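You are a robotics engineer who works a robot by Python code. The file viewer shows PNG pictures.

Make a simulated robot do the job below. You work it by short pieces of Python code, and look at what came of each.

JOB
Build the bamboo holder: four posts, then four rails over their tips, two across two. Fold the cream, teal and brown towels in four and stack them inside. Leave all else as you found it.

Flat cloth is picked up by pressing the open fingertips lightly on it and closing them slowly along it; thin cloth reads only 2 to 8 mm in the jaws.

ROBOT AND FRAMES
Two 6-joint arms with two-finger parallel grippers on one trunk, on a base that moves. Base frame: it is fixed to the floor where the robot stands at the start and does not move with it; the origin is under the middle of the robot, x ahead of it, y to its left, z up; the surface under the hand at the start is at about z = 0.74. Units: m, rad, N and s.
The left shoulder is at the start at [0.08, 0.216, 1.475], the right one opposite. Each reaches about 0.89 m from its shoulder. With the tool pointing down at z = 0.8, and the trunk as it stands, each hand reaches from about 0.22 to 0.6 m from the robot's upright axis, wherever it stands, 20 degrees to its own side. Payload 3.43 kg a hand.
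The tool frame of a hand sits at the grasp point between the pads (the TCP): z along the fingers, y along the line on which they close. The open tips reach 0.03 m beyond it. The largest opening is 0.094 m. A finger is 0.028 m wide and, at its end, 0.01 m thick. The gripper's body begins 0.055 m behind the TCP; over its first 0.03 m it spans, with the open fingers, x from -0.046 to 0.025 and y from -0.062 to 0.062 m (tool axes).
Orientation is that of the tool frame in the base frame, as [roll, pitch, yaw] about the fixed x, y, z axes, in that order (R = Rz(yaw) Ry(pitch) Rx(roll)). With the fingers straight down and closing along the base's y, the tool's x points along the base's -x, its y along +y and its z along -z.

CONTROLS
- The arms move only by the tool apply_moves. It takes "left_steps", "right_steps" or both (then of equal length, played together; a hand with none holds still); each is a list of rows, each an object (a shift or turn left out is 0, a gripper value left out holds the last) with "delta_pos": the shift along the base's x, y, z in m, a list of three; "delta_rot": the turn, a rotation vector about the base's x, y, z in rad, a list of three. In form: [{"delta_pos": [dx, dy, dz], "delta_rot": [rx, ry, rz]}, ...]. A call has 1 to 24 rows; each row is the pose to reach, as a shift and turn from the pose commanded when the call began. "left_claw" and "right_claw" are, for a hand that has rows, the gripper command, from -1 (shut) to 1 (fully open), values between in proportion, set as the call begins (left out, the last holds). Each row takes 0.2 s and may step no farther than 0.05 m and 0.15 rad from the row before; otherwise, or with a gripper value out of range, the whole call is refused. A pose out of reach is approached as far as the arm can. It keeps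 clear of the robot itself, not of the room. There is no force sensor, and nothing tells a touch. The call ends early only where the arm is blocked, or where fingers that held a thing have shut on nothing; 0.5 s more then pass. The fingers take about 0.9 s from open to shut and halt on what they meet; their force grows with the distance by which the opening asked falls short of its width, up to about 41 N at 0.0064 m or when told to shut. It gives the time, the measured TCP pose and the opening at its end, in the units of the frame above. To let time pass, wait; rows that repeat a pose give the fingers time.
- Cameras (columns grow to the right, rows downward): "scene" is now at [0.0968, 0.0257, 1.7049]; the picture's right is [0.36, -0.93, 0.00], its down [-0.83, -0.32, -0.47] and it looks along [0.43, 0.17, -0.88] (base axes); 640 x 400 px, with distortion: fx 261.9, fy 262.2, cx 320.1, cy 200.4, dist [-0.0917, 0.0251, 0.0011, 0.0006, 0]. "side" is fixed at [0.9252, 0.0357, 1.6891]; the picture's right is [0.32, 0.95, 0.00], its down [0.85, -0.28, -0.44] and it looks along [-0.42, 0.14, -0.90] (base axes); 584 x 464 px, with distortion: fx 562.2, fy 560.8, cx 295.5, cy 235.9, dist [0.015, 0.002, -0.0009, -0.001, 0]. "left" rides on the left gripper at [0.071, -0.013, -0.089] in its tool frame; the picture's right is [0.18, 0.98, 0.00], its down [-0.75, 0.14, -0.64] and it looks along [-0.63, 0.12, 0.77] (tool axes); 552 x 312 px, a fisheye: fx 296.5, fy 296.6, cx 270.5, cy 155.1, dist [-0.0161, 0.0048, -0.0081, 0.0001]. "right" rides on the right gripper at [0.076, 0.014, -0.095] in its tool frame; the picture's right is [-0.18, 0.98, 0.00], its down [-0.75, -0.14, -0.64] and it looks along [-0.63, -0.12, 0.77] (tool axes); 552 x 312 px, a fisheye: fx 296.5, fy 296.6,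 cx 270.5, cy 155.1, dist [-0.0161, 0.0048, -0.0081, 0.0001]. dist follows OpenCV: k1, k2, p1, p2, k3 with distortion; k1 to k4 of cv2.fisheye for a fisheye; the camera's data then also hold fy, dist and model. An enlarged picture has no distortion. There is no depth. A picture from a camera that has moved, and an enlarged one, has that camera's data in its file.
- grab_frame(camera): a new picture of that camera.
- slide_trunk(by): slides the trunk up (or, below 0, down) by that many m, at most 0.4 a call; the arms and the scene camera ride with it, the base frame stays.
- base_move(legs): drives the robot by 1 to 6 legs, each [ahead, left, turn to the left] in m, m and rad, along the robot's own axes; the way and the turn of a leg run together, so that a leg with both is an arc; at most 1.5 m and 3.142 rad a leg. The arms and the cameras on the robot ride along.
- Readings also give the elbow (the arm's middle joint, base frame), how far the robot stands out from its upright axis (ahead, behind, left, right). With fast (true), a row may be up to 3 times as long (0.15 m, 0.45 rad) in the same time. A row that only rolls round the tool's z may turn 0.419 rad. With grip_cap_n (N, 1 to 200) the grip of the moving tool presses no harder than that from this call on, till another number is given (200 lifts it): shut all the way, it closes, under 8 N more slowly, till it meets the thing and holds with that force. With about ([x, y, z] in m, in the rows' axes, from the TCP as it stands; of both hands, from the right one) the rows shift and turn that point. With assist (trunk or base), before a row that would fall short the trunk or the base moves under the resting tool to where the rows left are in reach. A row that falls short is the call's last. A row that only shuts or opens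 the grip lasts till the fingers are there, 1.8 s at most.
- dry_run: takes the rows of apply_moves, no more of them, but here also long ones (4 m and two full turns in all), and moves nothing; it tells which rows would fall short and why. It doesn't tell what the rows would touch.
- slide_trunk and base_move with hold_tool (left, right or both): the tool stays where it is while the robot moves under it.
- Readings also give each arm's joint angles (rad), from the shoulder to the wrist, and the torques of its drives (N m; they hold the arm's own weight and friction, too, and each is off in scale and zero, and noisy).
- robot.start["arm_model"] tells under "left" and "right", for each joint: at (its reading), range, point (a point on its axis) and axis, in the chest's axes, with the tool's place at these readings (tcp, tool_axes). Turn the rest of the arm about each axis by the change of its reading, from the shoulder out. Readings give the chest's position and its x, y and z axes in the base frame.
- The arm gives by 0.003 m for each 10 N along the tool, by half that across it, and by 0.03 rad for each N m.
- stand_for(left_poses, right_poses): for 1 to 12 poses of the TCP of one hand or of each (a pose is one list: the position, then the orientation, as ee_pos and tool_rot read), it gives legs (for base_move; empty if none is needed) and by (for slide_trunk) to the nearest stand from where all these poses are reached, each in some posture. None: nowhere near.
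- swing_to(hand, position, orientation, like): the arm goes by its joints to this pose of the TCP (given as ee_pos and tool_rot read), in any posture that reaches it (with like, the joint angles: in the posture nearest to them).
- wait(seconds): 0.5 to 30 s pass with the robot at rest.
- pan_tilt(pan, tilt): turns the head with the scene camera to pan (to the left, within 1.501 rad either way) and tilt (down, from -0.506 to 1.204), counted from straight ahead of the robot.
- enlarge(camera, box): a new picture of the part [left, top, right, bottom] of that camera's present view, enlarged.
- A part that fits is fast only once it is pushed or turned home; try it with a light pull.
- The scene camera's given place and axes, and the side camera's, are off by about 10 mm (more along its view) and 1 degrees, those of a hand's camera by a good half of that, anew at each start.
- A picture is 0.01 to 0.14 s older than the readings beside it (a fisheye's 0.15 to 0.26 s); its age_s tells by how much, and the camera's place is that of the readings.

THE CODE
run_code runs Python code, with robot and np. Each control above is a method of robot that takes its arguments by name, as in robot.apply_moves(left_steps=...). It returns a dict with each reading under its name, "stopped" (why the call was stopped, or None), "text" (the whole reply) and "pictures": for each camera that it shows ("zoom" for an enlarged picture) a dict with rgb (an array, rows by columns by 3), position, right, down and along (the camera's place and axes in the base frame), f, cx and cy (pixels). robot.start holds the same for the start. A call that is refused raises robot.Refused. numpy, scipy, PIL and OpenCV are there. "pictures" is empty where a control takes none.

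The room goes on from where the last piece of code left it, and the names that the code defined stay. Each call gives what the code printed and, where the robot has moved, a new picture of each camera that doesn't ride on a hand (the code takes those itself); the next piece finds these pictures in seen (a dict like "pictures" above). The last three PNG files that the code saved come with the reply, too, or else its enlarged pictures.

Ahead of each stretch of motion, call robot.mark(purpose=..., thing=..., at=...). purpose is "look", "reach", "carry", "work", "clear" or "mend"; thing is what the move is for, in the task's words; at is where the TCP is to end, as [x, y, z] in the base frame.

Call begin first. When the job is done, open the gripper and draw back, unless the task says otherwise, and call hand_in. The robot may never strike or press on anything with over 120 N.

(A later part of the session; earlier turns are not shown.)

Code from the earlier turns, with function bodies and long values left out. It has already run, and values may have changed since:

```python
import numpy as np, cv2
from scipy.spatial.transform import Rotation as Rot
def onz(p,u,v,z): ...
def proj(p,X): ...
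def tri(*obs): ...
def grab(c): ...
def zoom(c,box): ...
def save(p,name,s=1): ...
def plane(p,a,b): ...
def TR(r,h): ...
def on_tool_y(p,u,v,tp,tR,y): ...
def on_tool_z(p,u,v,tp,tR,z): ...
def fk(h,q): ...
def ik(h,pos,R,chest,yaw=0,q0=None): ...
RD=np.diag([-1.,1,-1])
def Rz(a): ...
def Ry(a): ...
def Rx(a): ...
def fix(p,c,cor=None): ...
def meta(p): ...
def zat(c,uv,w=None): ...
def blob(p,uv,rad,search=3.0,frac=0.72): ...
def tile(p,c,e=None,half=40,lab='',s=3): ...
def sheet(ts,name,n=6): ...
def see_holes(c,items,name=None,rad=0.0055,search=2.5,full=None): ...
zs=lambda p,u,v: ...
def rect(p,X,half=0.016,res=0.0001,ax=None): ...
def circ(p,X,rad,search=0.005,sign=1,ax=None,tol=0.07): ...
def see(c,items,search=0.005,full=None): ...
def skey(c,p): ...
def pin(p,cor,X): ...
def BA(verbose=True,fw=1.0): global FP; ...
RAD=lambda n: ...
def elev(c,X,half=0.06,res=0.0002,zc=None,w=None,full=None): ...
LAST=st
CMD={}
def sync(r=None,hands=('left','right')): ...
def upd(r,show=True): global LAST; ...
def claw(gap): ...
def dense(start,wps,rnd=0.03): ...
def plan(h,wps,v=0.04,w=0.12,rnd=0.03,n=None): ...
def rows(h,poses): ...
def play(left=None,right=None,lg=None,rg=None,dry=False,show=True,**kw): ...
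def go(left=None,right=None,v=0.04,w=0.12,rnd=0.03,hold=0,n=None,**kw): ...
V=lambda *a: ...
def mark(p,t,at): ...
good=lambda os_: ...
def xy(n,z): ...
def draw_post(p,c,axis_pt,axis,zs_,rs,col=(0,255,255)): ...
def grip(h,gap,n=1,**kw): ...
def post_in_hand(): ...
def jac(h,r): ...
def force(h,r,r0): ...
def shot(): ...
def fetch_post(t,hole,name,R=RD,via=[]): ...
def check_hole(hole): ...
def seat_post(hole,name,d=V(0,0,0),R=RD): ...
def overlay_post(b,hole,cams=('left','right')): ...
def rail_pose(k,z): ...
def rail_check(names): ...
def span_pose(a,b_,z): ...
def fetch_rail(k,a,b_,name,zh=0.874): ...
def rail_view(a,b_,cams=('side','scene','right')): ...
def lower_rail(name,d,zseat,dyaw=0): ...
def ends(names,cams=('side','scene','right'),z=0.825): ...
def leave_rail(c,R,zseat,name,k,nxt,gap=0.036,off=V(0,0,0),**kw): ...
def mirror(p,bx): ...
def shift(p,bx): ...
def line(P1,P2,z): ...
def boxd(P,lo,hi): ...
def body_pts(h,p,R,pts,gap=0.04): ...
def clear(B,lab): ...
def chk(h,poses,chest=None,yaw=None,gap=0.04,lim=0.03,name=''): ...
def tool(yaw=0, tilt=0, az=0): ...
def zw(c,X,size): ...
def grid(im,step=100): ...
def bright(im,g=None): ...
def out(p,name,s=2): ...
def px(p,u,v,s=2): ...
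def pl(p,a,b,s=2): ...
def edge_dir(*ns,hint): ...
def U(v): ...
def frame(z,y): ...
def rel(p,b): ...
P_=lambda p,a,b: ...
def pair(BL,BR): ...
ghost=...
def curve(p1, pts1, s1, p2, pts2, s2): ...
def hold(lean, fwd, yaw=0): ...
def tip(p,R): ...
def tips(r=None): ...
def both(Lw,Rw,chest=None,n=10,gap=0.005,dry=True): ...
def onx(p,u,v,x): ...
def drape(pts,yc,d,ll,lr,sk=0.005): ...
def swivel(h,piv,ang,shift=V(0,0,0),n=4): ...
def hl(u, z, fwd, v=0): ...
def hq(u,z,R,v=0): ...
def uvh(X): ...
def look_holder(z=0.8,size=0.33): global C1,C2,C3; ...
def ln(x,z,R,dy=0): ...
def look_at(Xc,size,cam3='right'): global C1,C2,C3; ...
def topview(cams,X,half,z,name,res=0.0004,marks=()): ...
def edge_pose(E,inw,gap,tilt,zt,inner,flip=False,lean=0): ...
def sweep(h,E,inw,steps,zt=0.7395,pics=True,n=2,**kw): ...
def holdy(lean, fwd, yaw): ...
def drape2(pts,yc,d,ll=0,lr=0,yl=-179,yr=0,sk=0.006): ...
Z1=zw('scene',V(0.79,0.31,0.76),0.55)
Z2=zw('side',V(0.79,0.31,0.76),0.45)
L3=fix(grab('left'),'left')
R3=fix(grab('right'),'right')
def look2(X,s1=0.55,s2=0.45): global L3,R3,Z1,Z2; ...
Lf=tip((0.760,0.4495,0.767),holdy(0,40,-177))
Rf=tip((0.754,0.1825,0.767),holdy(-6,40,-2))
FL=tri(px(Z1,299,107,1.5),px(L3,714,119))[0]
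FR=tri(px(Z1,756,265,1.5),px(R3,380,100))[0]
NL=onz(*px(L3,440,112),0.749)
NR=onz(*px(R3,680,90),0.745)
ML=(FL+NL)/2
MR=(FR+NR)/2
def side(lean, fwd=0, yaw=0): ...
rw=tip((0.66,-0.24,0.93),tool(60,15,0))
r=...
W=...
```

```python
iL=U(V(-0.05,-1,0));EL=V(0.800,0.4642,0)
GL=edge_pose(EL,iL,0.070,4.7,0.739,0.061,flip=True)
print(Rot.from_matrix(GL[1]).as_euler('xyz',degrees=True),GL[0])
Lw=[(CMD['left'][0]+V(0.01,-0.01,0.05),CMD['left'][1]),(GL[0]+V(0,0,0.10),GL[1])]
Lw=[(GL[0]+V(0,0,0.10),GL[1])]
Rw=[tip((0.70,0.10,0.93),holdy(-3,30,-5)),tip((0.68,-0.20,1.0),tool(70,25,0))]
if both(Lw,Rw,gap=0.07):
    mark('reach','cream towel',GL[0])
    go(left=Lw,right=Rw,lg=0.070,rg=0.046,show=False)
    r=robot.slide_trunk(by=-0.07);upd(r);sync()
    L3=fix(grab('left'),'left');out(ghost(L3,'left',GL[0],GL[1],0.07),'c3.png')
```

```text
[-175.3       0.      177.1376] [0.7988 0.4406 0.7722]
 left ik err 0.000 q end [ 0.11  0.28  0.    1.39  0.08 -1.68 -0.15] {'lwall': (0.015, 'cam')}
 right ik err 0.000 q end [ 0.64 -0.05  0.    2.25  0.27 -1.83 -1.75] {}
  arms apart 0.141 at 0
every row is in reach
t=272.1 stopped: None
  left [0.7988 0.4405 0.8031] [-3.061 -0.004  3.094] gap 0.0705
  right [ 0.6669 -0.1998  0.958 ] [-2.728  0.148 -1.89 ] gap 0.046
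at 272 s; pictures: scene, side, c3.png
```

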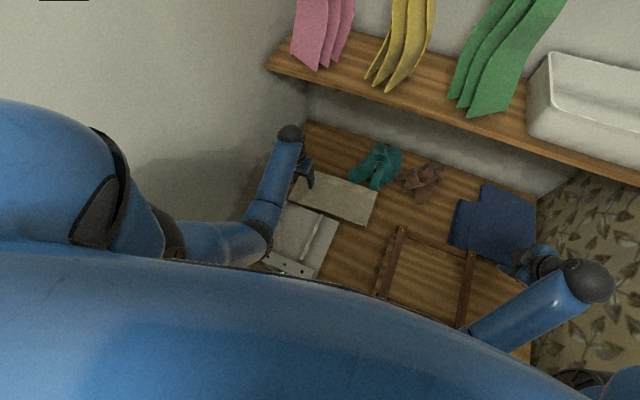

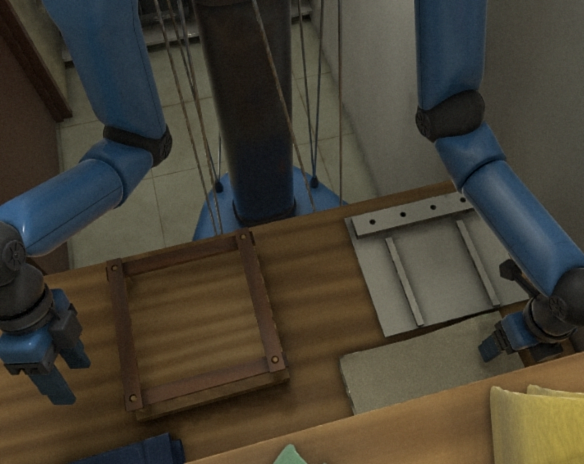

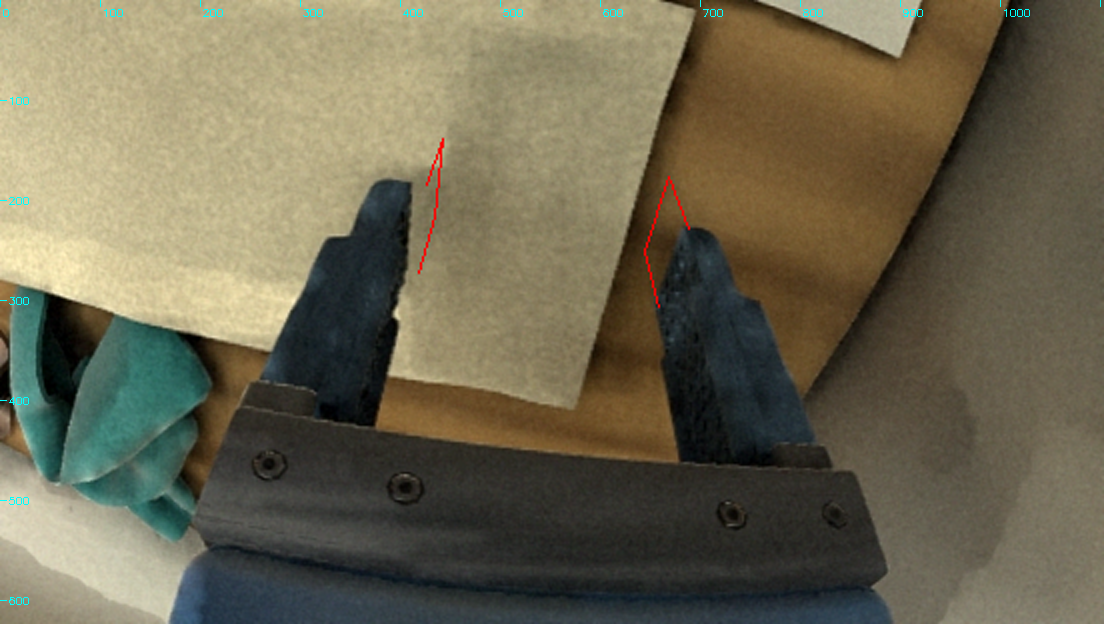

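```python
W=[tip((0.803,0.42,0.745),side(-6)),tip((0.80,0.33,0.85),side(10)),tip((0.80,0.2,0.775),side(30)),tip((0.80,0.29,0.745),side(-12)),tip((0.76,0.2,0.95),side(-20,10)),tip((0.64,0.0,0.99),side(-25,20)),tip((0.60,-0.10,0.90),side(-25,10)),tip((0.60,0.0,0.79),side(-20,0))]
print(robot.dry_run(left_steps=rows('left',W))['text'])
go(left=[GL],n=2,show=False);print(np.array(LAST['left_ee_pos'])-GL[0])
sweep('left',EL,iL,[(0.048,6.4,0.054),(0.028,9.5,0.048)],zt=0.739,flip=True)
```

```text
left hand would fall short: row 7, 8 (row 7: the arm would meet the robot's body; short by 0.094 m and 0.105 rad; another posture of the arm reaches the last pose; with assist the robot looks for a place from which the rows are in reach)
[-0.0003 -0.0004  0.0014]
0.048 0.0462 [-0.0002  0.0002  0.0016]
0.028 0.0264 [0.0006 0.0012 0.0018]
at 275 s; pictures: scene, side, c3.png
```

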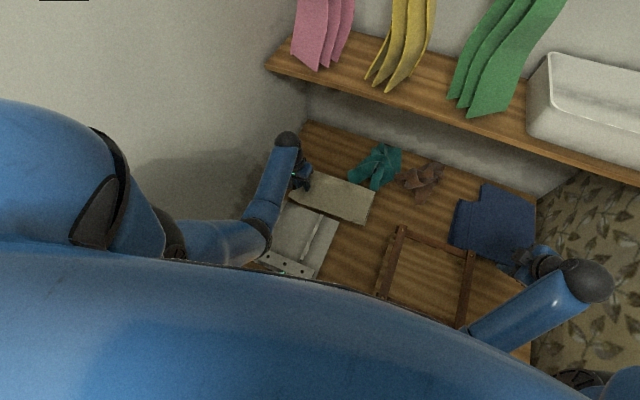

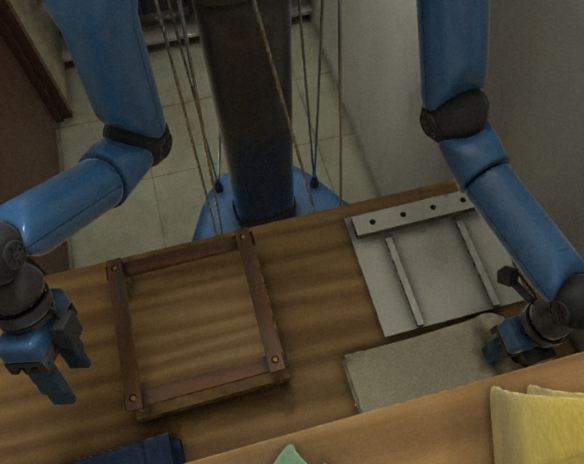

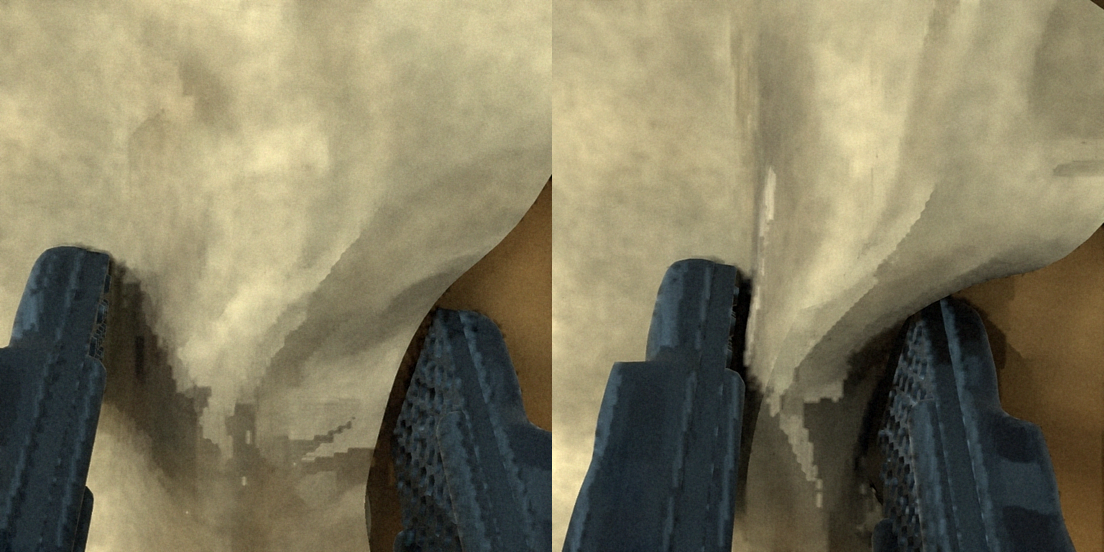

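```python
sweep('left',EL,iL,[(0,12,0.040)],zt=0.739,flip=True,pics=False)
look2(V(0.80,0.33,0.76),0.5,0.45)
```

```text
0 0.0158 [0.0004 0.0016 0.0026]
{'left': array([0.7987, 0.4309, 0.7436]), 'right': array([ 0.6793, -0.1996,  0.9306])}
at 276 s; pictures: scene, side, c1.png, c2.png, c3.png
```

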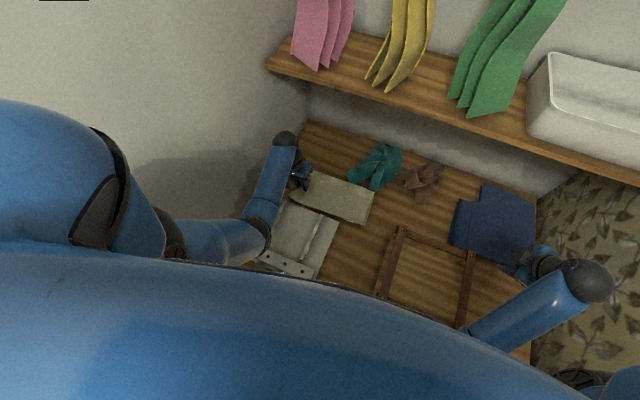

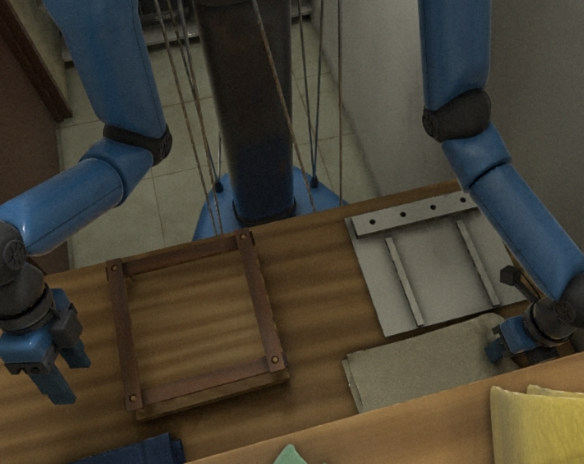

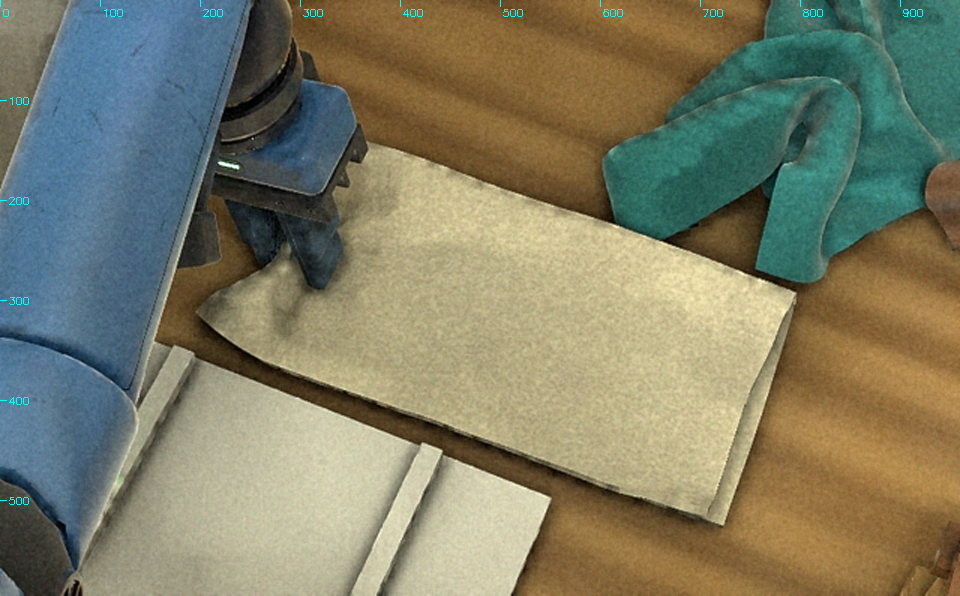

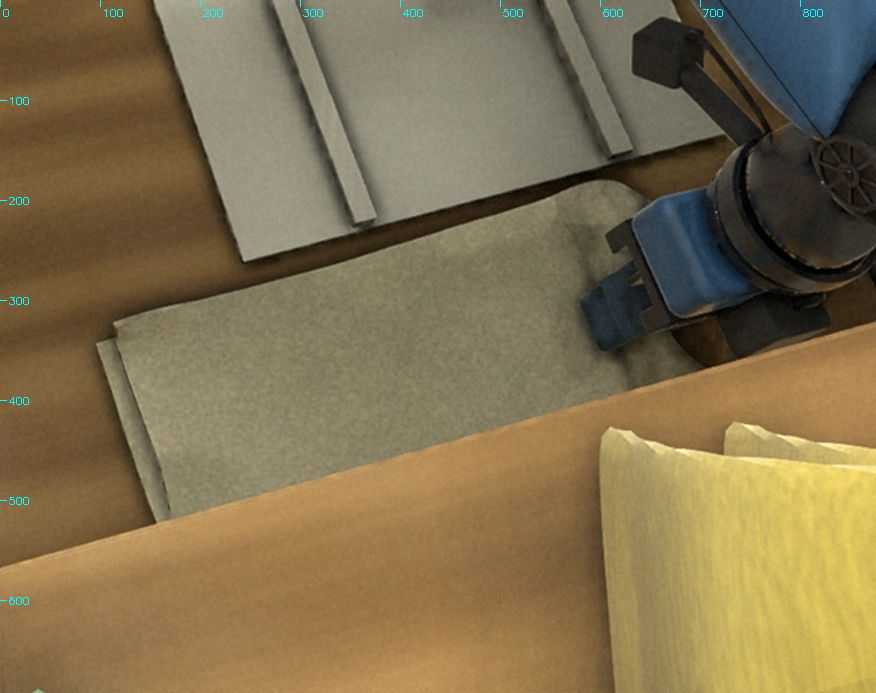

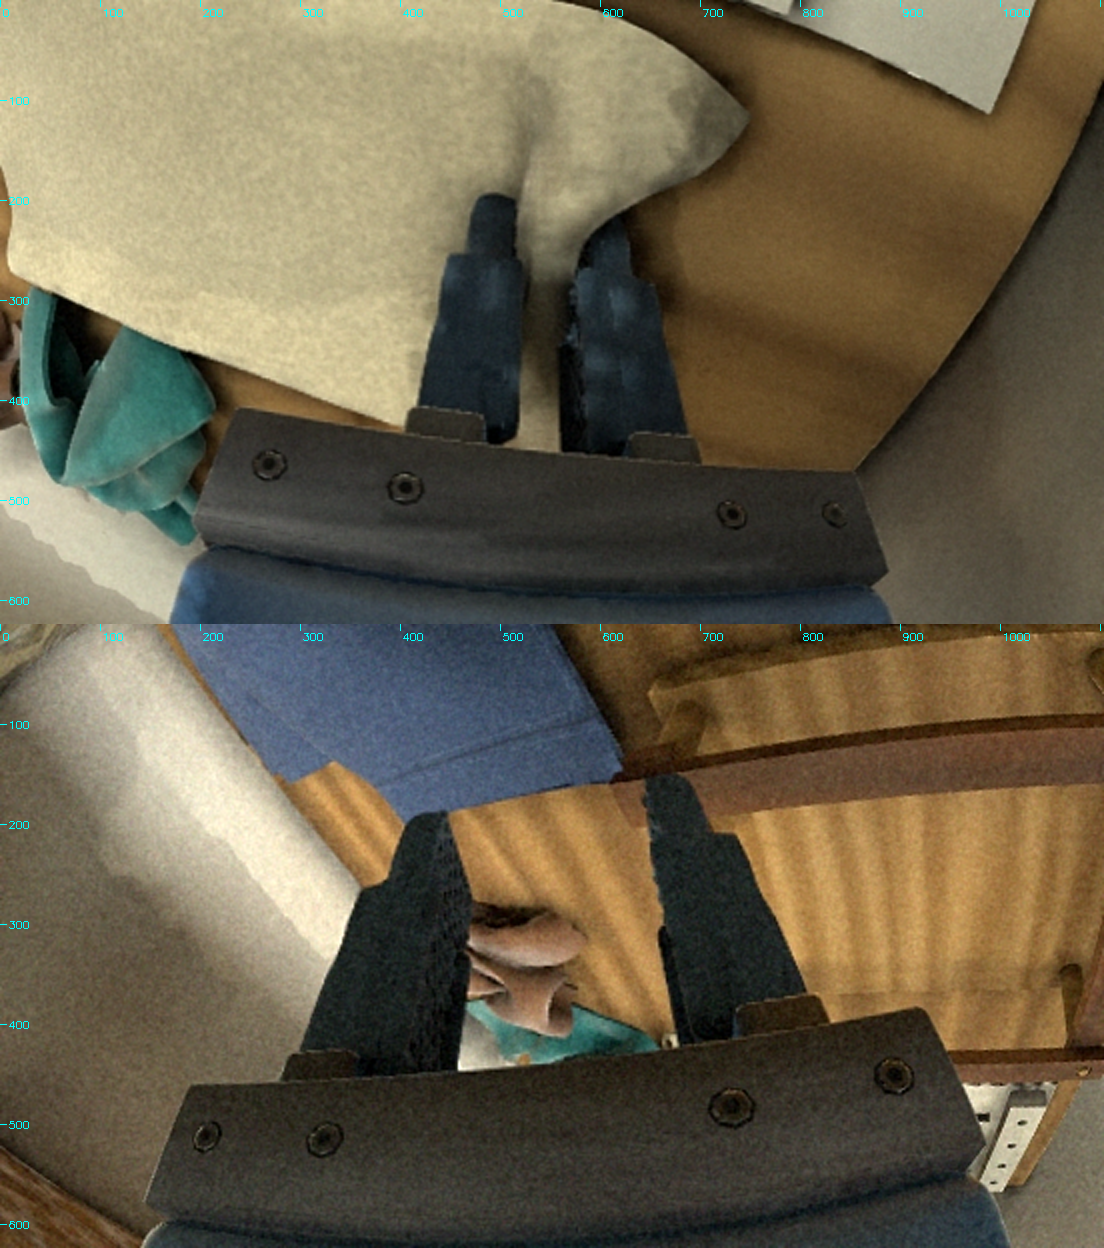

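```python
print(onz(*px(Z2,97,343,1.5),0.745),onz(*px(Z2,114,323,1.5),0.749),onz(*px(Z1,796,293,1.5),0.755))
def sp(y,z,l,x=0.797,yaw=-2,f=0): return tip((x,y,z),side(l,f,yaw))
W=[sp(0.415,0.78,-6,0.7985),sp(0.365,0.82,6),sp(0.32,0.828,16,0.796)]
chk('left',plan('left',W,n=8),gap=0.016)
if 'every row' in go(left=W,dry=True)['text']:
    mark('work','cream towel',sp(0.24,0.78,30)[0])
    go(left=W,v=0.02,rnd=0.02)
look2(V(0.80,0.32,0.78),0.45,0.4)
```

```text
[0.7287 0.1789 0.745 ] [0.7228 0.1898 0.749 ] [0.8652 0.1769 0.755 ]
 left ik err 0.000 q end [-0.32  0.34  0.    1.45 -0.28 -1.86  0.22] {'table': (0.029, 'finger')}
every row is in reach
t=278.7 stopped: None
  left [0.7953 0.3121 0.8564] [2.864 0.003 3.105] gap 0.0085
  right [ 0.6671 -0.1997  0.9575] [-2.728  0.148 -1.89 ] gap 0.046
{'left': array([0.7957, 0.3203, 0.8275]), 'right': array([ 0.6798, -0.1996,  0.9303])}
at 279 s; pictures: scene, side, c1.png, c2.png, c3.png
```

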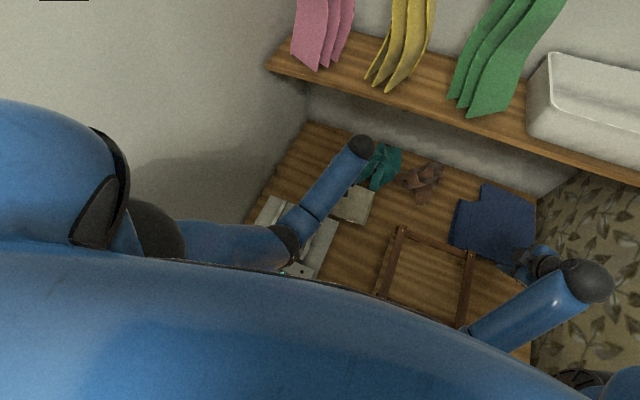

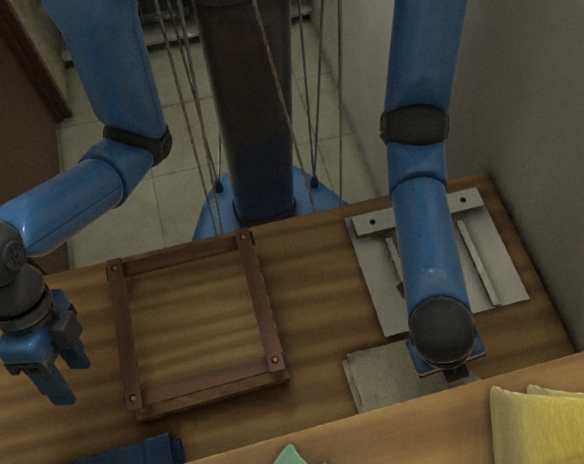

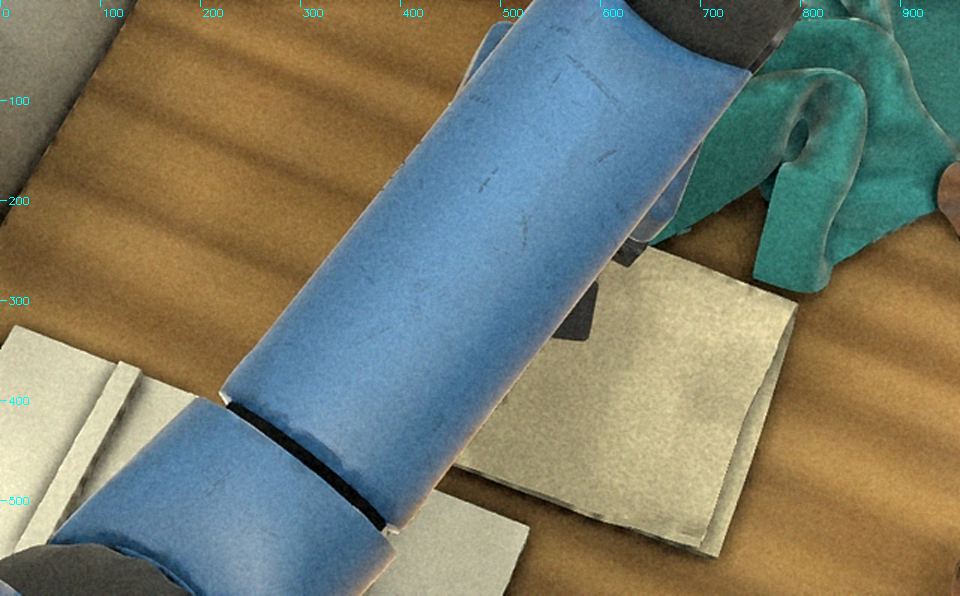

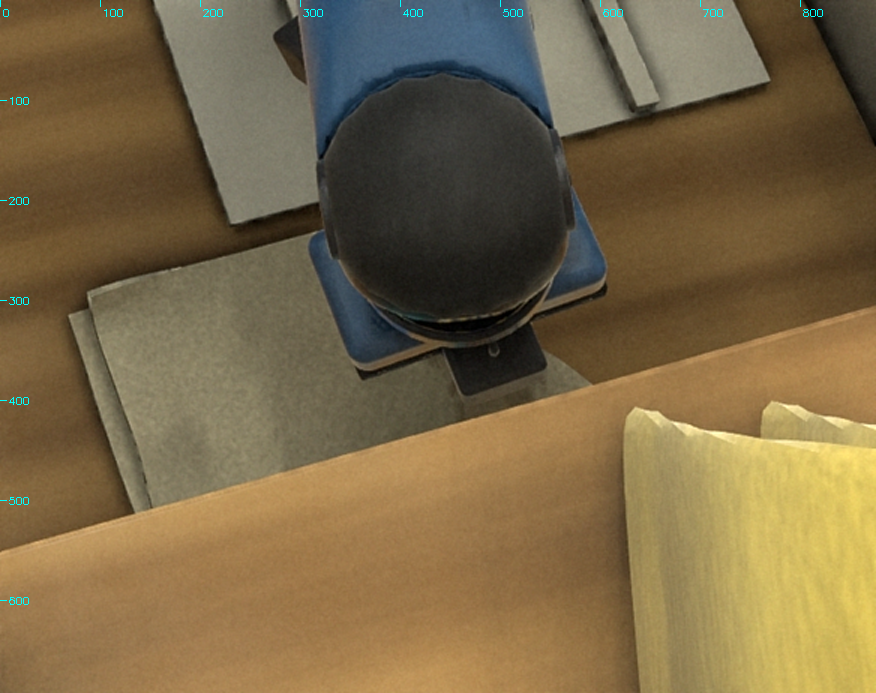

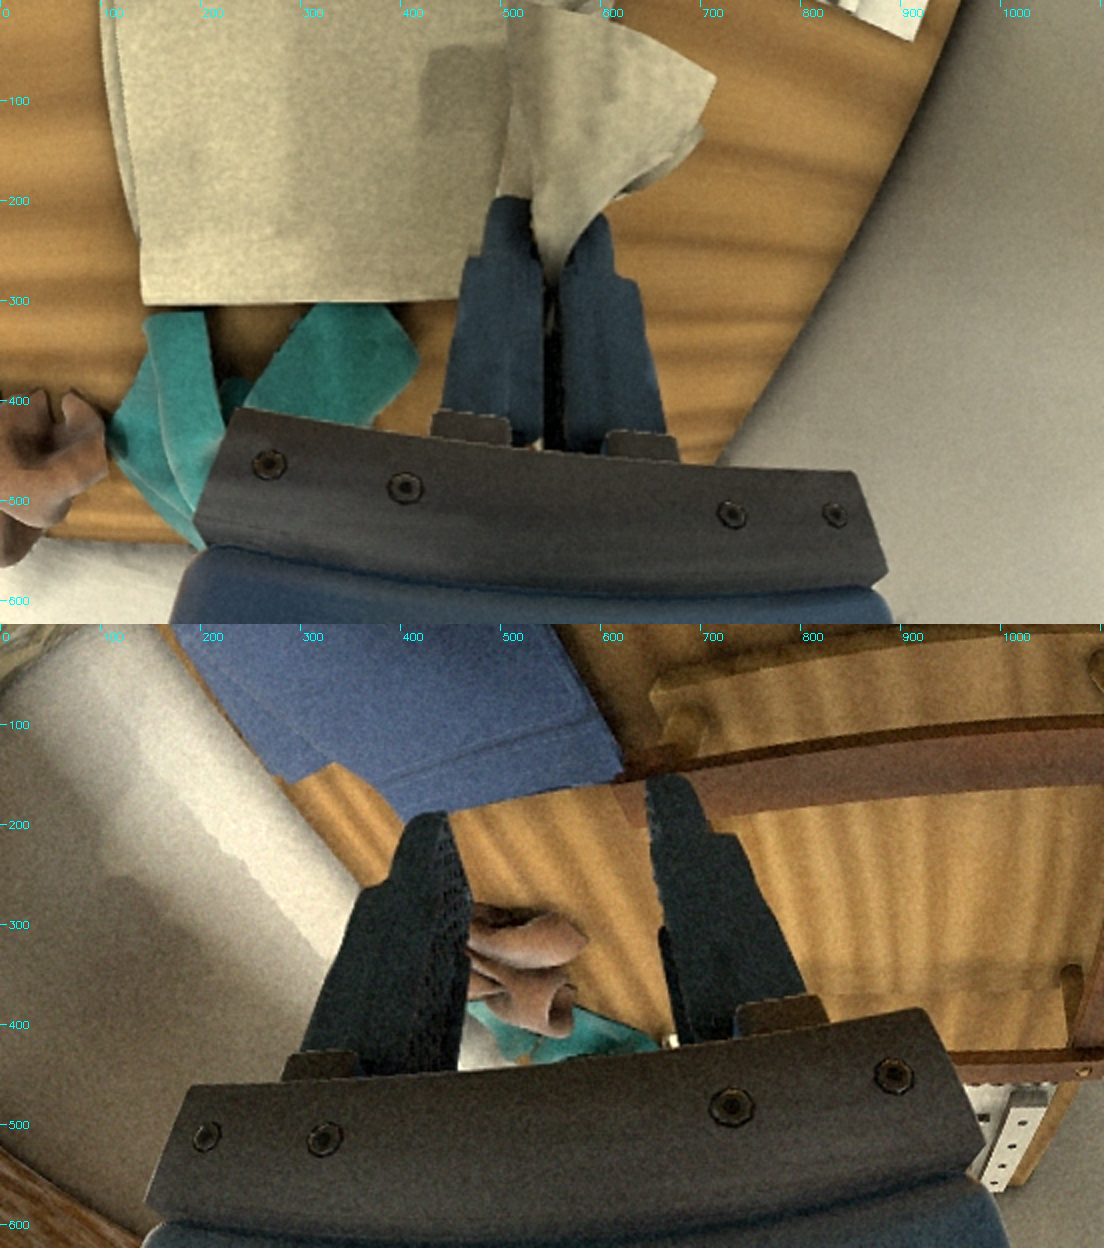

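```python
z=zoom('left',[220,0,400,180]);save(bright(z['rgb']),'c1.png')
z=zw('side',V(0.82,0.34,0.79),0.2);out(z,'c2.png',1.5)
print(onz(*px(L3,716,78),0.80),onz(*px(L3,716,78),0.77),onz(*px(L3,702,130),0.77),onz(*px(L3,702,130),0.745))
```

```text
[0.7519 0.3776 0.8   ] [0.7611 0.3988 0.77  ] [0.7831 0.3993 0.77  ] [0.7939 0.4171 0.745 ]
at 279 s; pictures: c1.png, c2.png
```

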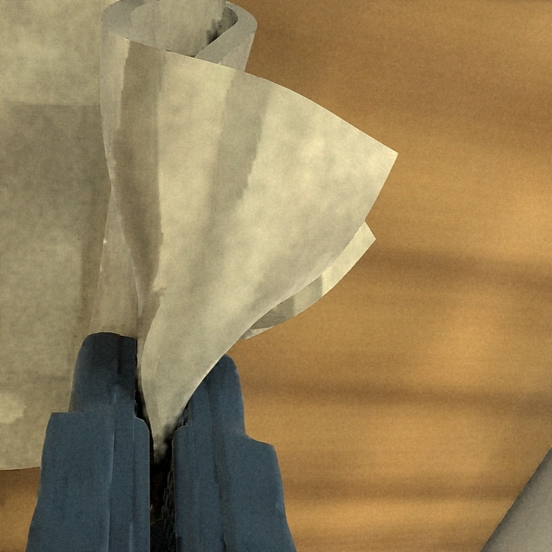

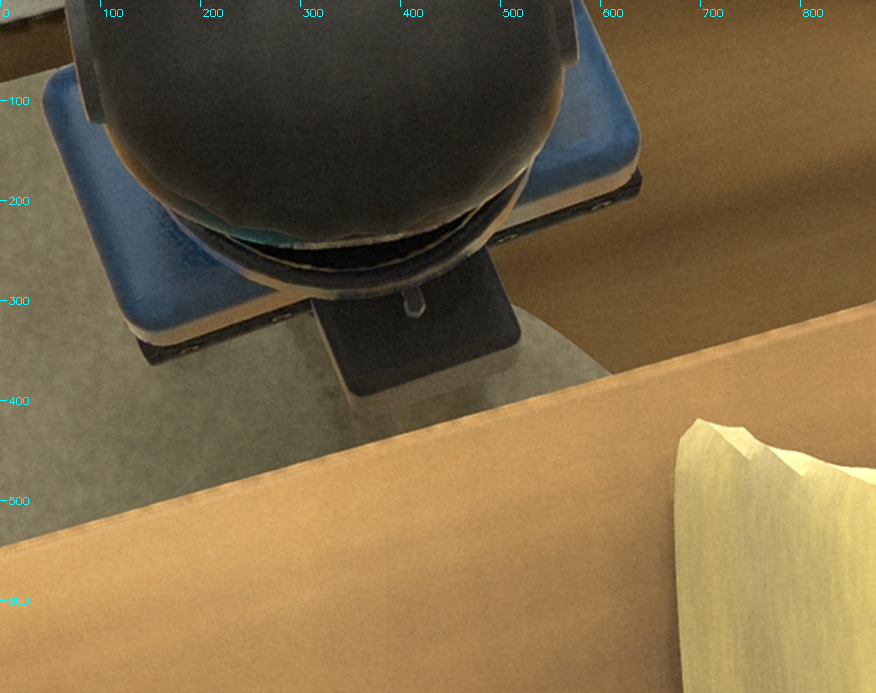

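```python
W=[sp(0.275,0.806,24,0.795,-1),sp(0.240,0.780,30,0.794,0)]
chk('left',plan('left',W,n=8),gap=0.016)
if 'every row' in go(left=W,dry=True)['text']:
    go(left=W,v=0.02,rnd=0.02)
look2(V(0.80,0.27,0.76),0.35,0.3)
```

```text
left ik err 0.000 q end [-0.56  0.55  0.    0.89 -0.44 -1.73  0.56] {}
every row is in reach
t=280.7 stopped: None
  left [0.7931 0.2254 0.8059] [2.62  0.    3.136] gap 0.0082
  right [ 0.6671 -0.1995  0.9575] [-2.728  0.148 -1.89 ] gap 0.046
{'left': array([0.7932, 0.2403, 0.7799]), 'right': array([ 0.6798, -0.1994,  0.9303])}
at 281 s; pictures: scene, side, c1.png, c2.png, c3.png
```

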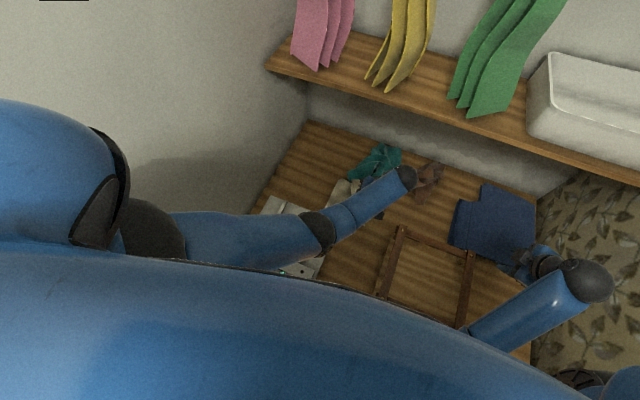

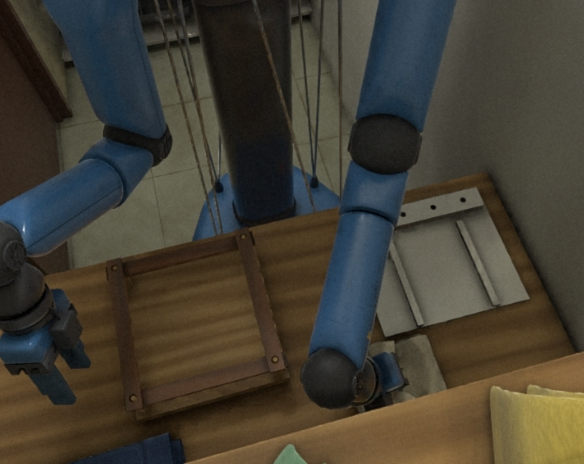

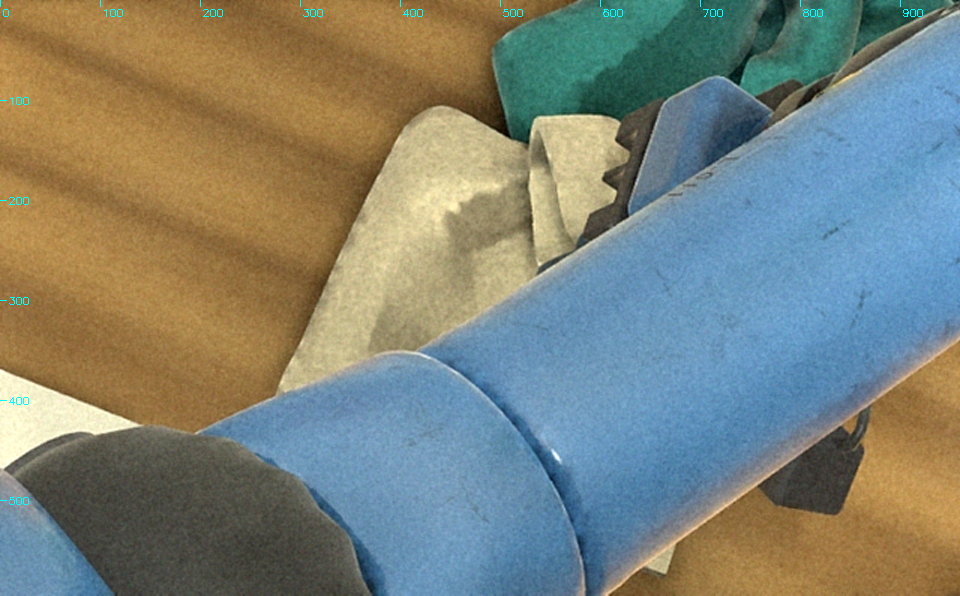

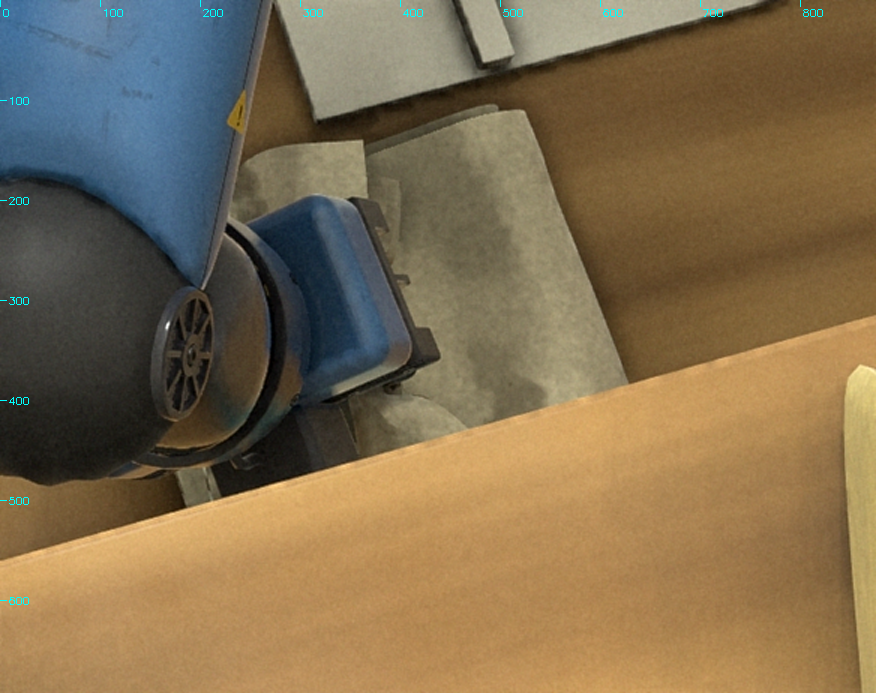

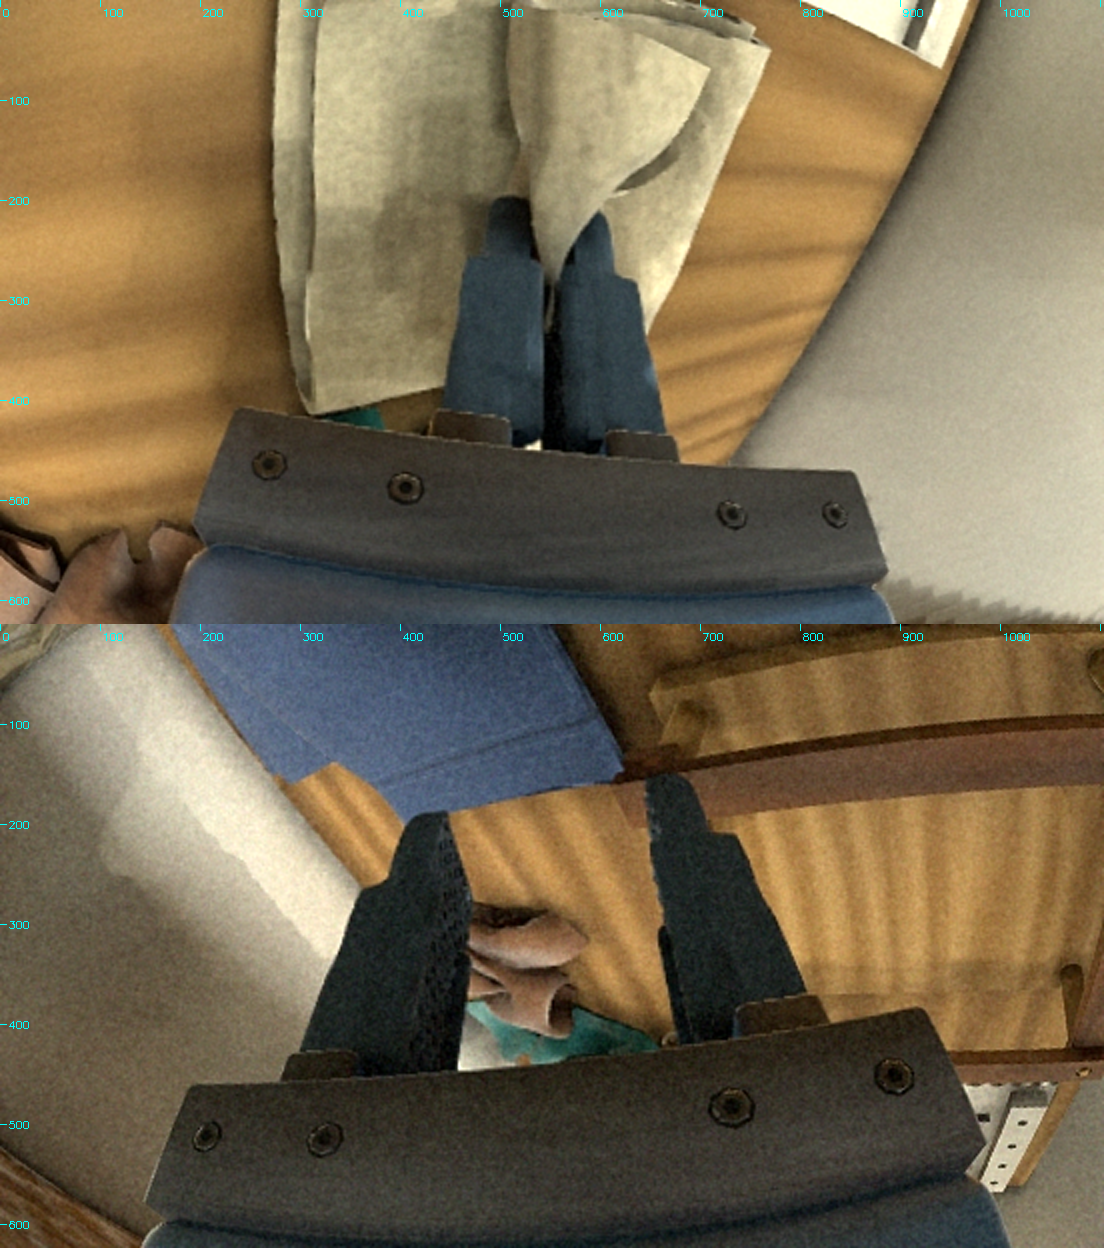

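```python
print('fold near',tri(px(Z2,526,111,1.5),px(L3,770,47)),'fold far',onz(*px(Z1,425,110,1.5),0.757),onz(*px(Z1,285,385,1.5),0.755),onz(*px(Z2,627,383,1.5),0.755))
print('right end',onz(*px(L3,273,200),0.745),onz(*px(L3,313,200),0.749),onz(*px(L3,312,412),0.755))
print('corner',tri(px(Z2,364,141,1.5),px(L3,710,69)))
```

```text
fold near (array([0.7359, 0.3278, 0.7618]), [0.0005, 0.0005]) fold far [0.8746 0.3137 0.757 ] [0.7482 0.326  0.755 ] [0.8286 0.3236 0.755 ]
right end [0.7867 0.1749 0.745 ] [0.7864 0.1854 0.749 ] [0.8635 0.1776 0.755 ]
corner (array([0.7352, 0.2636, 0.7951]), [0.0003, 0.0003])
at 281 s; pictures: none, as the robot has not moved
```

```python
W=[sp(0.225,0.778,30,0.794,0),sp(0.185,0.785,27,0.794,0),sp(0.175,0.81,20,0.794,0),sp(0.24,0.86,3,0.80,-2)]
chk('left',plan('left',W,n=12),gap=0.03)
if 'every row' in go(left=W,dry=True)['text']:
    mark('clear','cream towel',W[-1][0])
    play(left=[CMD['left']]*2,lg=0.032,show=False)
    go(left=W,v=0.022,rnd=0.012)
look2(V(0.80,0.25,0.76),0.35,0.3)
```

```text
left ik err 0.000 q end [-0.37  0.4   0.    1.49 -0.05 -1.91  0.33] {}
every row is in reach
t=284.1 stopped: None
  left [0.7991 0.2392 0.889 ] [3.093 0.002 3.103] gap 0.0322
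  right [ 0.6671 -0.1997  0.9575] [-2.728  0.148 -1.89 ] gap 0.046
{'left': array([0.7992, 0.2407, 0.859 ]), 'right': array([ 0.6798, -0.1996,  0.9303])}
at 284 s; pictures: scene, side, c1.png, c2.png, c3.png
```

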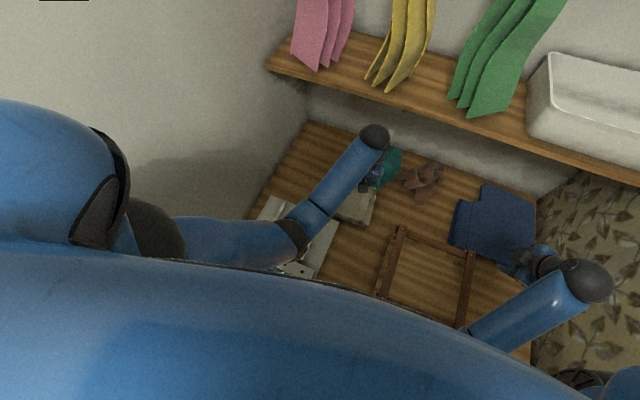

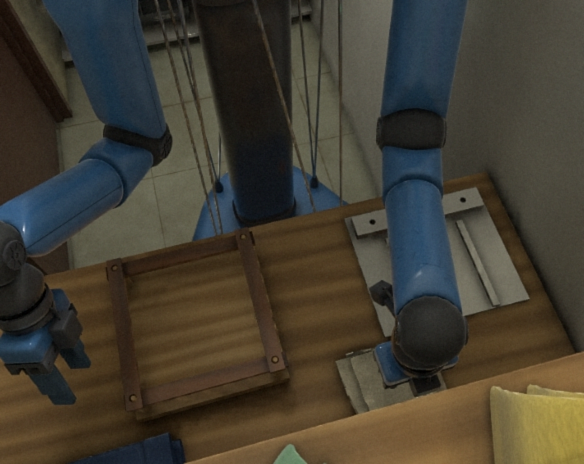

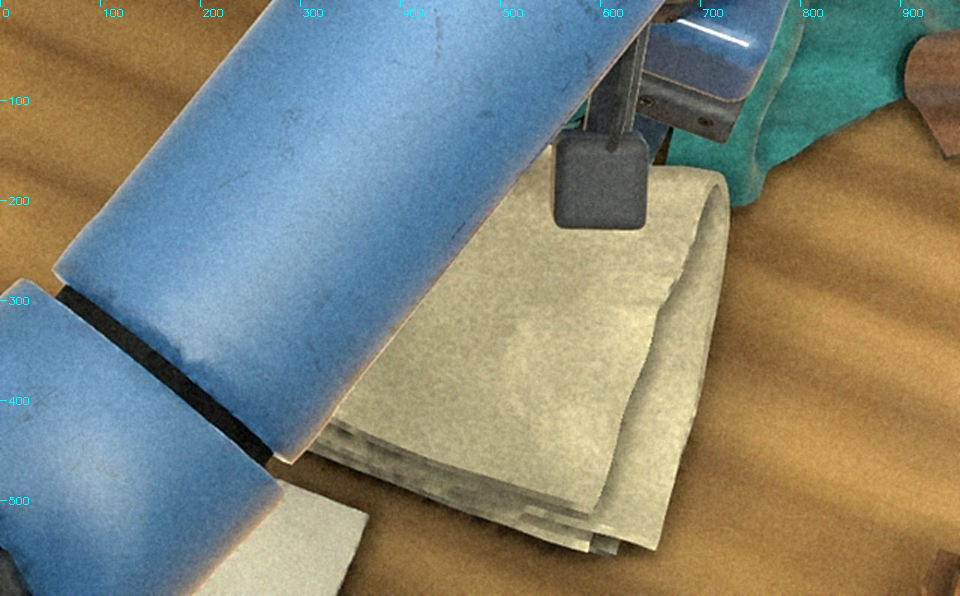

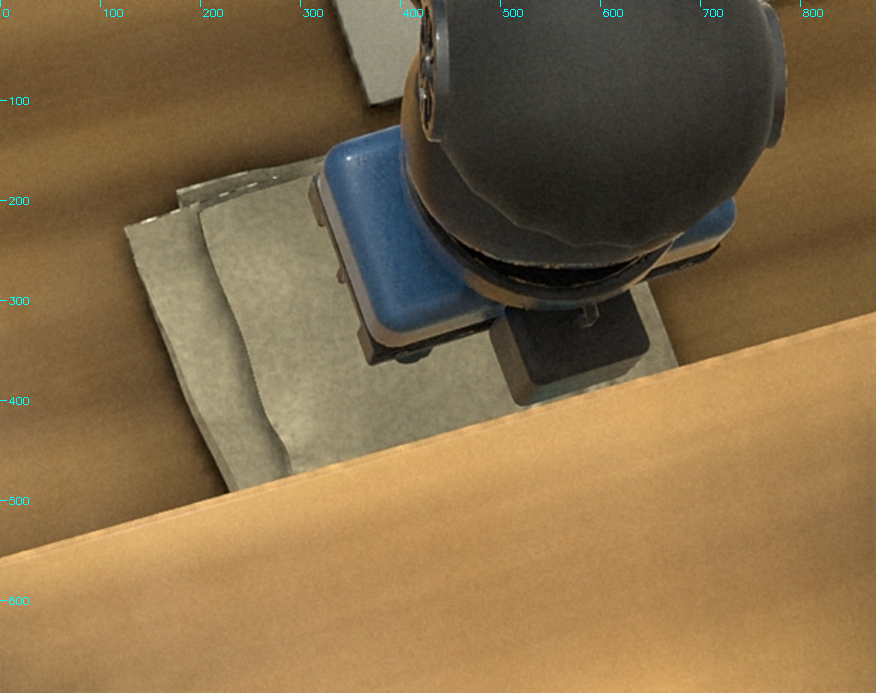

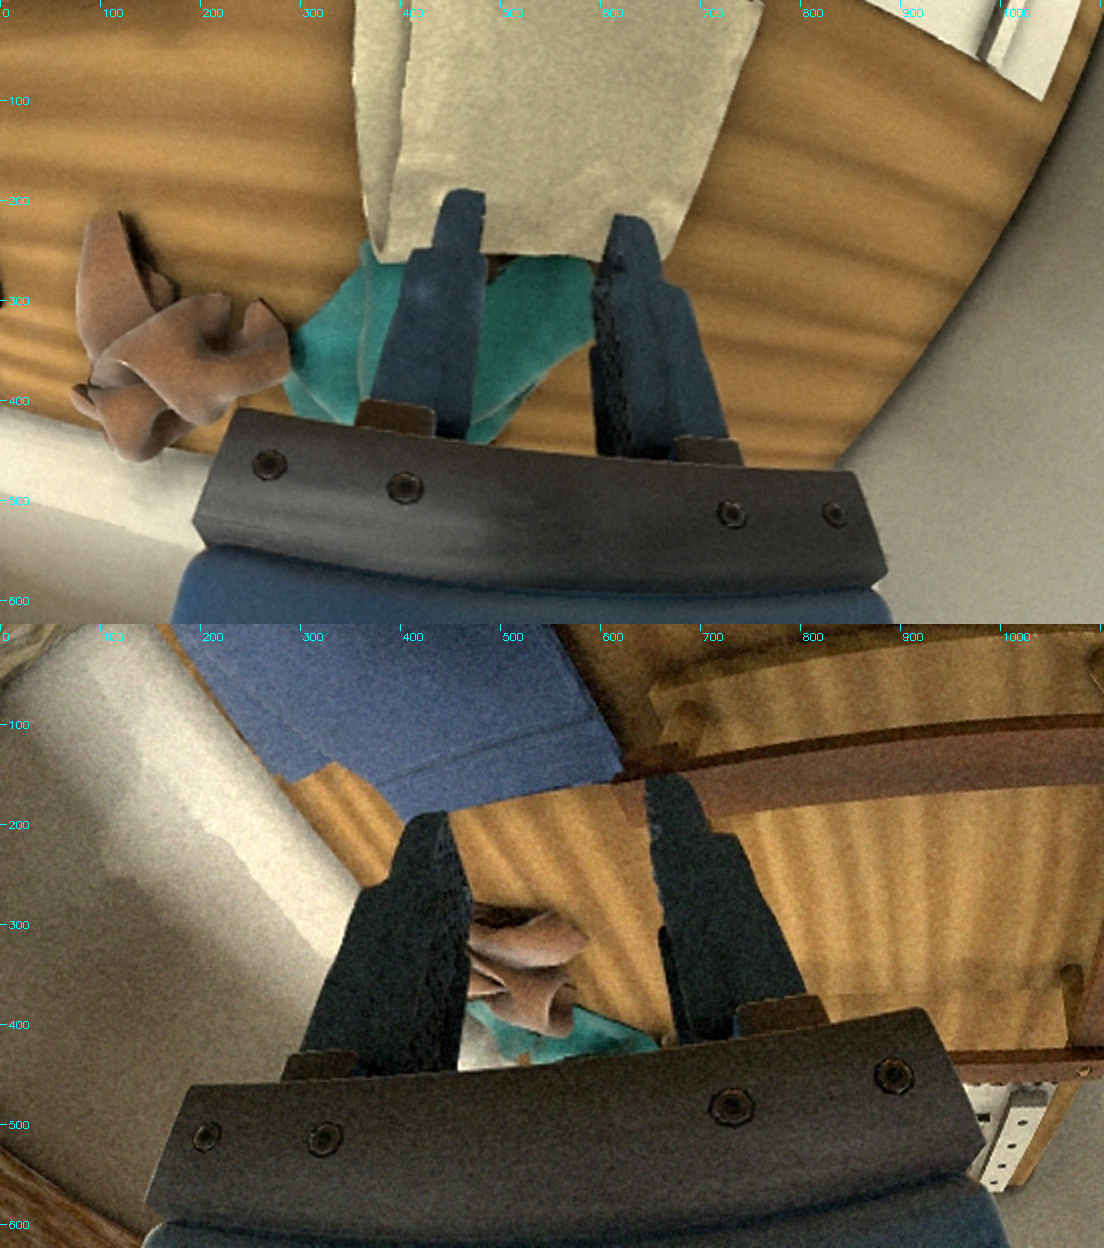

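```python
print('L3',onz(*px(Z2,125,228,1.5),0.753),'L4',onz(*px(Z2,199,212,1.5),0.757),'L2',onz(*px(Z2,177,190,1.5),0.749),'L1',onz(*px(Z1,617,555,1.5),0.745))
print('fold',onz(*px(L3,760,5),0.755),onz(*px(L3,720,120),0.755),onz(*px(L3,665,258),0.755),'far',onz(*px(L3,520,256),0.755))
def test(h,W):
    t=robot.dry_run(**{h+'_steps':rows(h,W)})['text'];print(h,t[:260])
for l,x in ((-30,0.60),(-36,0.60),(-42,0.605)):
    test('left',[sp(0.2,0.97,-20,0.75),sp(0.0,0.98,l,0.64),sp(-0.09,0.96,l,x),sp(-0.09,0.885,l,x),sp(-0.04,0.83,l+5,x),sp(0.0,0.79,-20,x)])
test('left',[sp(0.2,0.97,-20,0.75),sp(0.02,0.98,-25,0.64),sp(0.0,0.79,-20,0.60)])
test('left',[sp(0.2,0.97,-20,0.75),sp(0.02,0.98,-25,0.64),sp(0.0,0.79,-20,0.61,f=-8)])
```

```text
L3 [0.7283 0.1674 0.753 ] L4 [0.732  0.1923 0.757 ] L2 [0.721  0.1892 0.749 ] L1 [0.7287 0.1772 0.745 ]
fold [0.7358 0.3273 0.755 ] [0.7911 0.324  0.755 ] [0.8679 0.3182 0.755 ] far [0.875  0.2461 0.755 ]
left left hand would fall short: row 1, 2 (row 1: joint 5 at its end (1 is at the shoulder); short by 0.069 m and 0.227 rad; another posture of the arm reaches the last pose; with assist the robot looks for a place from which the rows are in reach)
left left hand would fall short: row 1, 2 (row 1: joint 5 at its end (1 is at the shoulder); short by 0.069 m and 0.227 rad; another posture of the arm reaches the last pose; with assist the robot looks for a place from which the rows are in reach)
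left left hand would fall short: row 1, 2 (row 1: joint 5 at its end (1 is at the shoulder); short by 0.069 m and 0.227 rad; another posture of the arm reaches the last pose; with assist the robot looks for a place from which the rows are in reach)
left left hand would fall short: row 1, 2 (row 1: joint 5 at its end (1 is at the shoulder); short by 0.069 m and 0.227 rad; another posture of the arm reaches the last pose; with assist the robot looks for a place from which the rows are in reach)
left left hand would fall short: row 1, 2 (row 1: joint 5 at its end (1 is at the shoulder); short by 0.069 m and 0.227 rad; another posture of the arm reaches the last pose; with assist the robot looks for a place from which the rows are in reach)
at 284 s; pictures: scene, side
```

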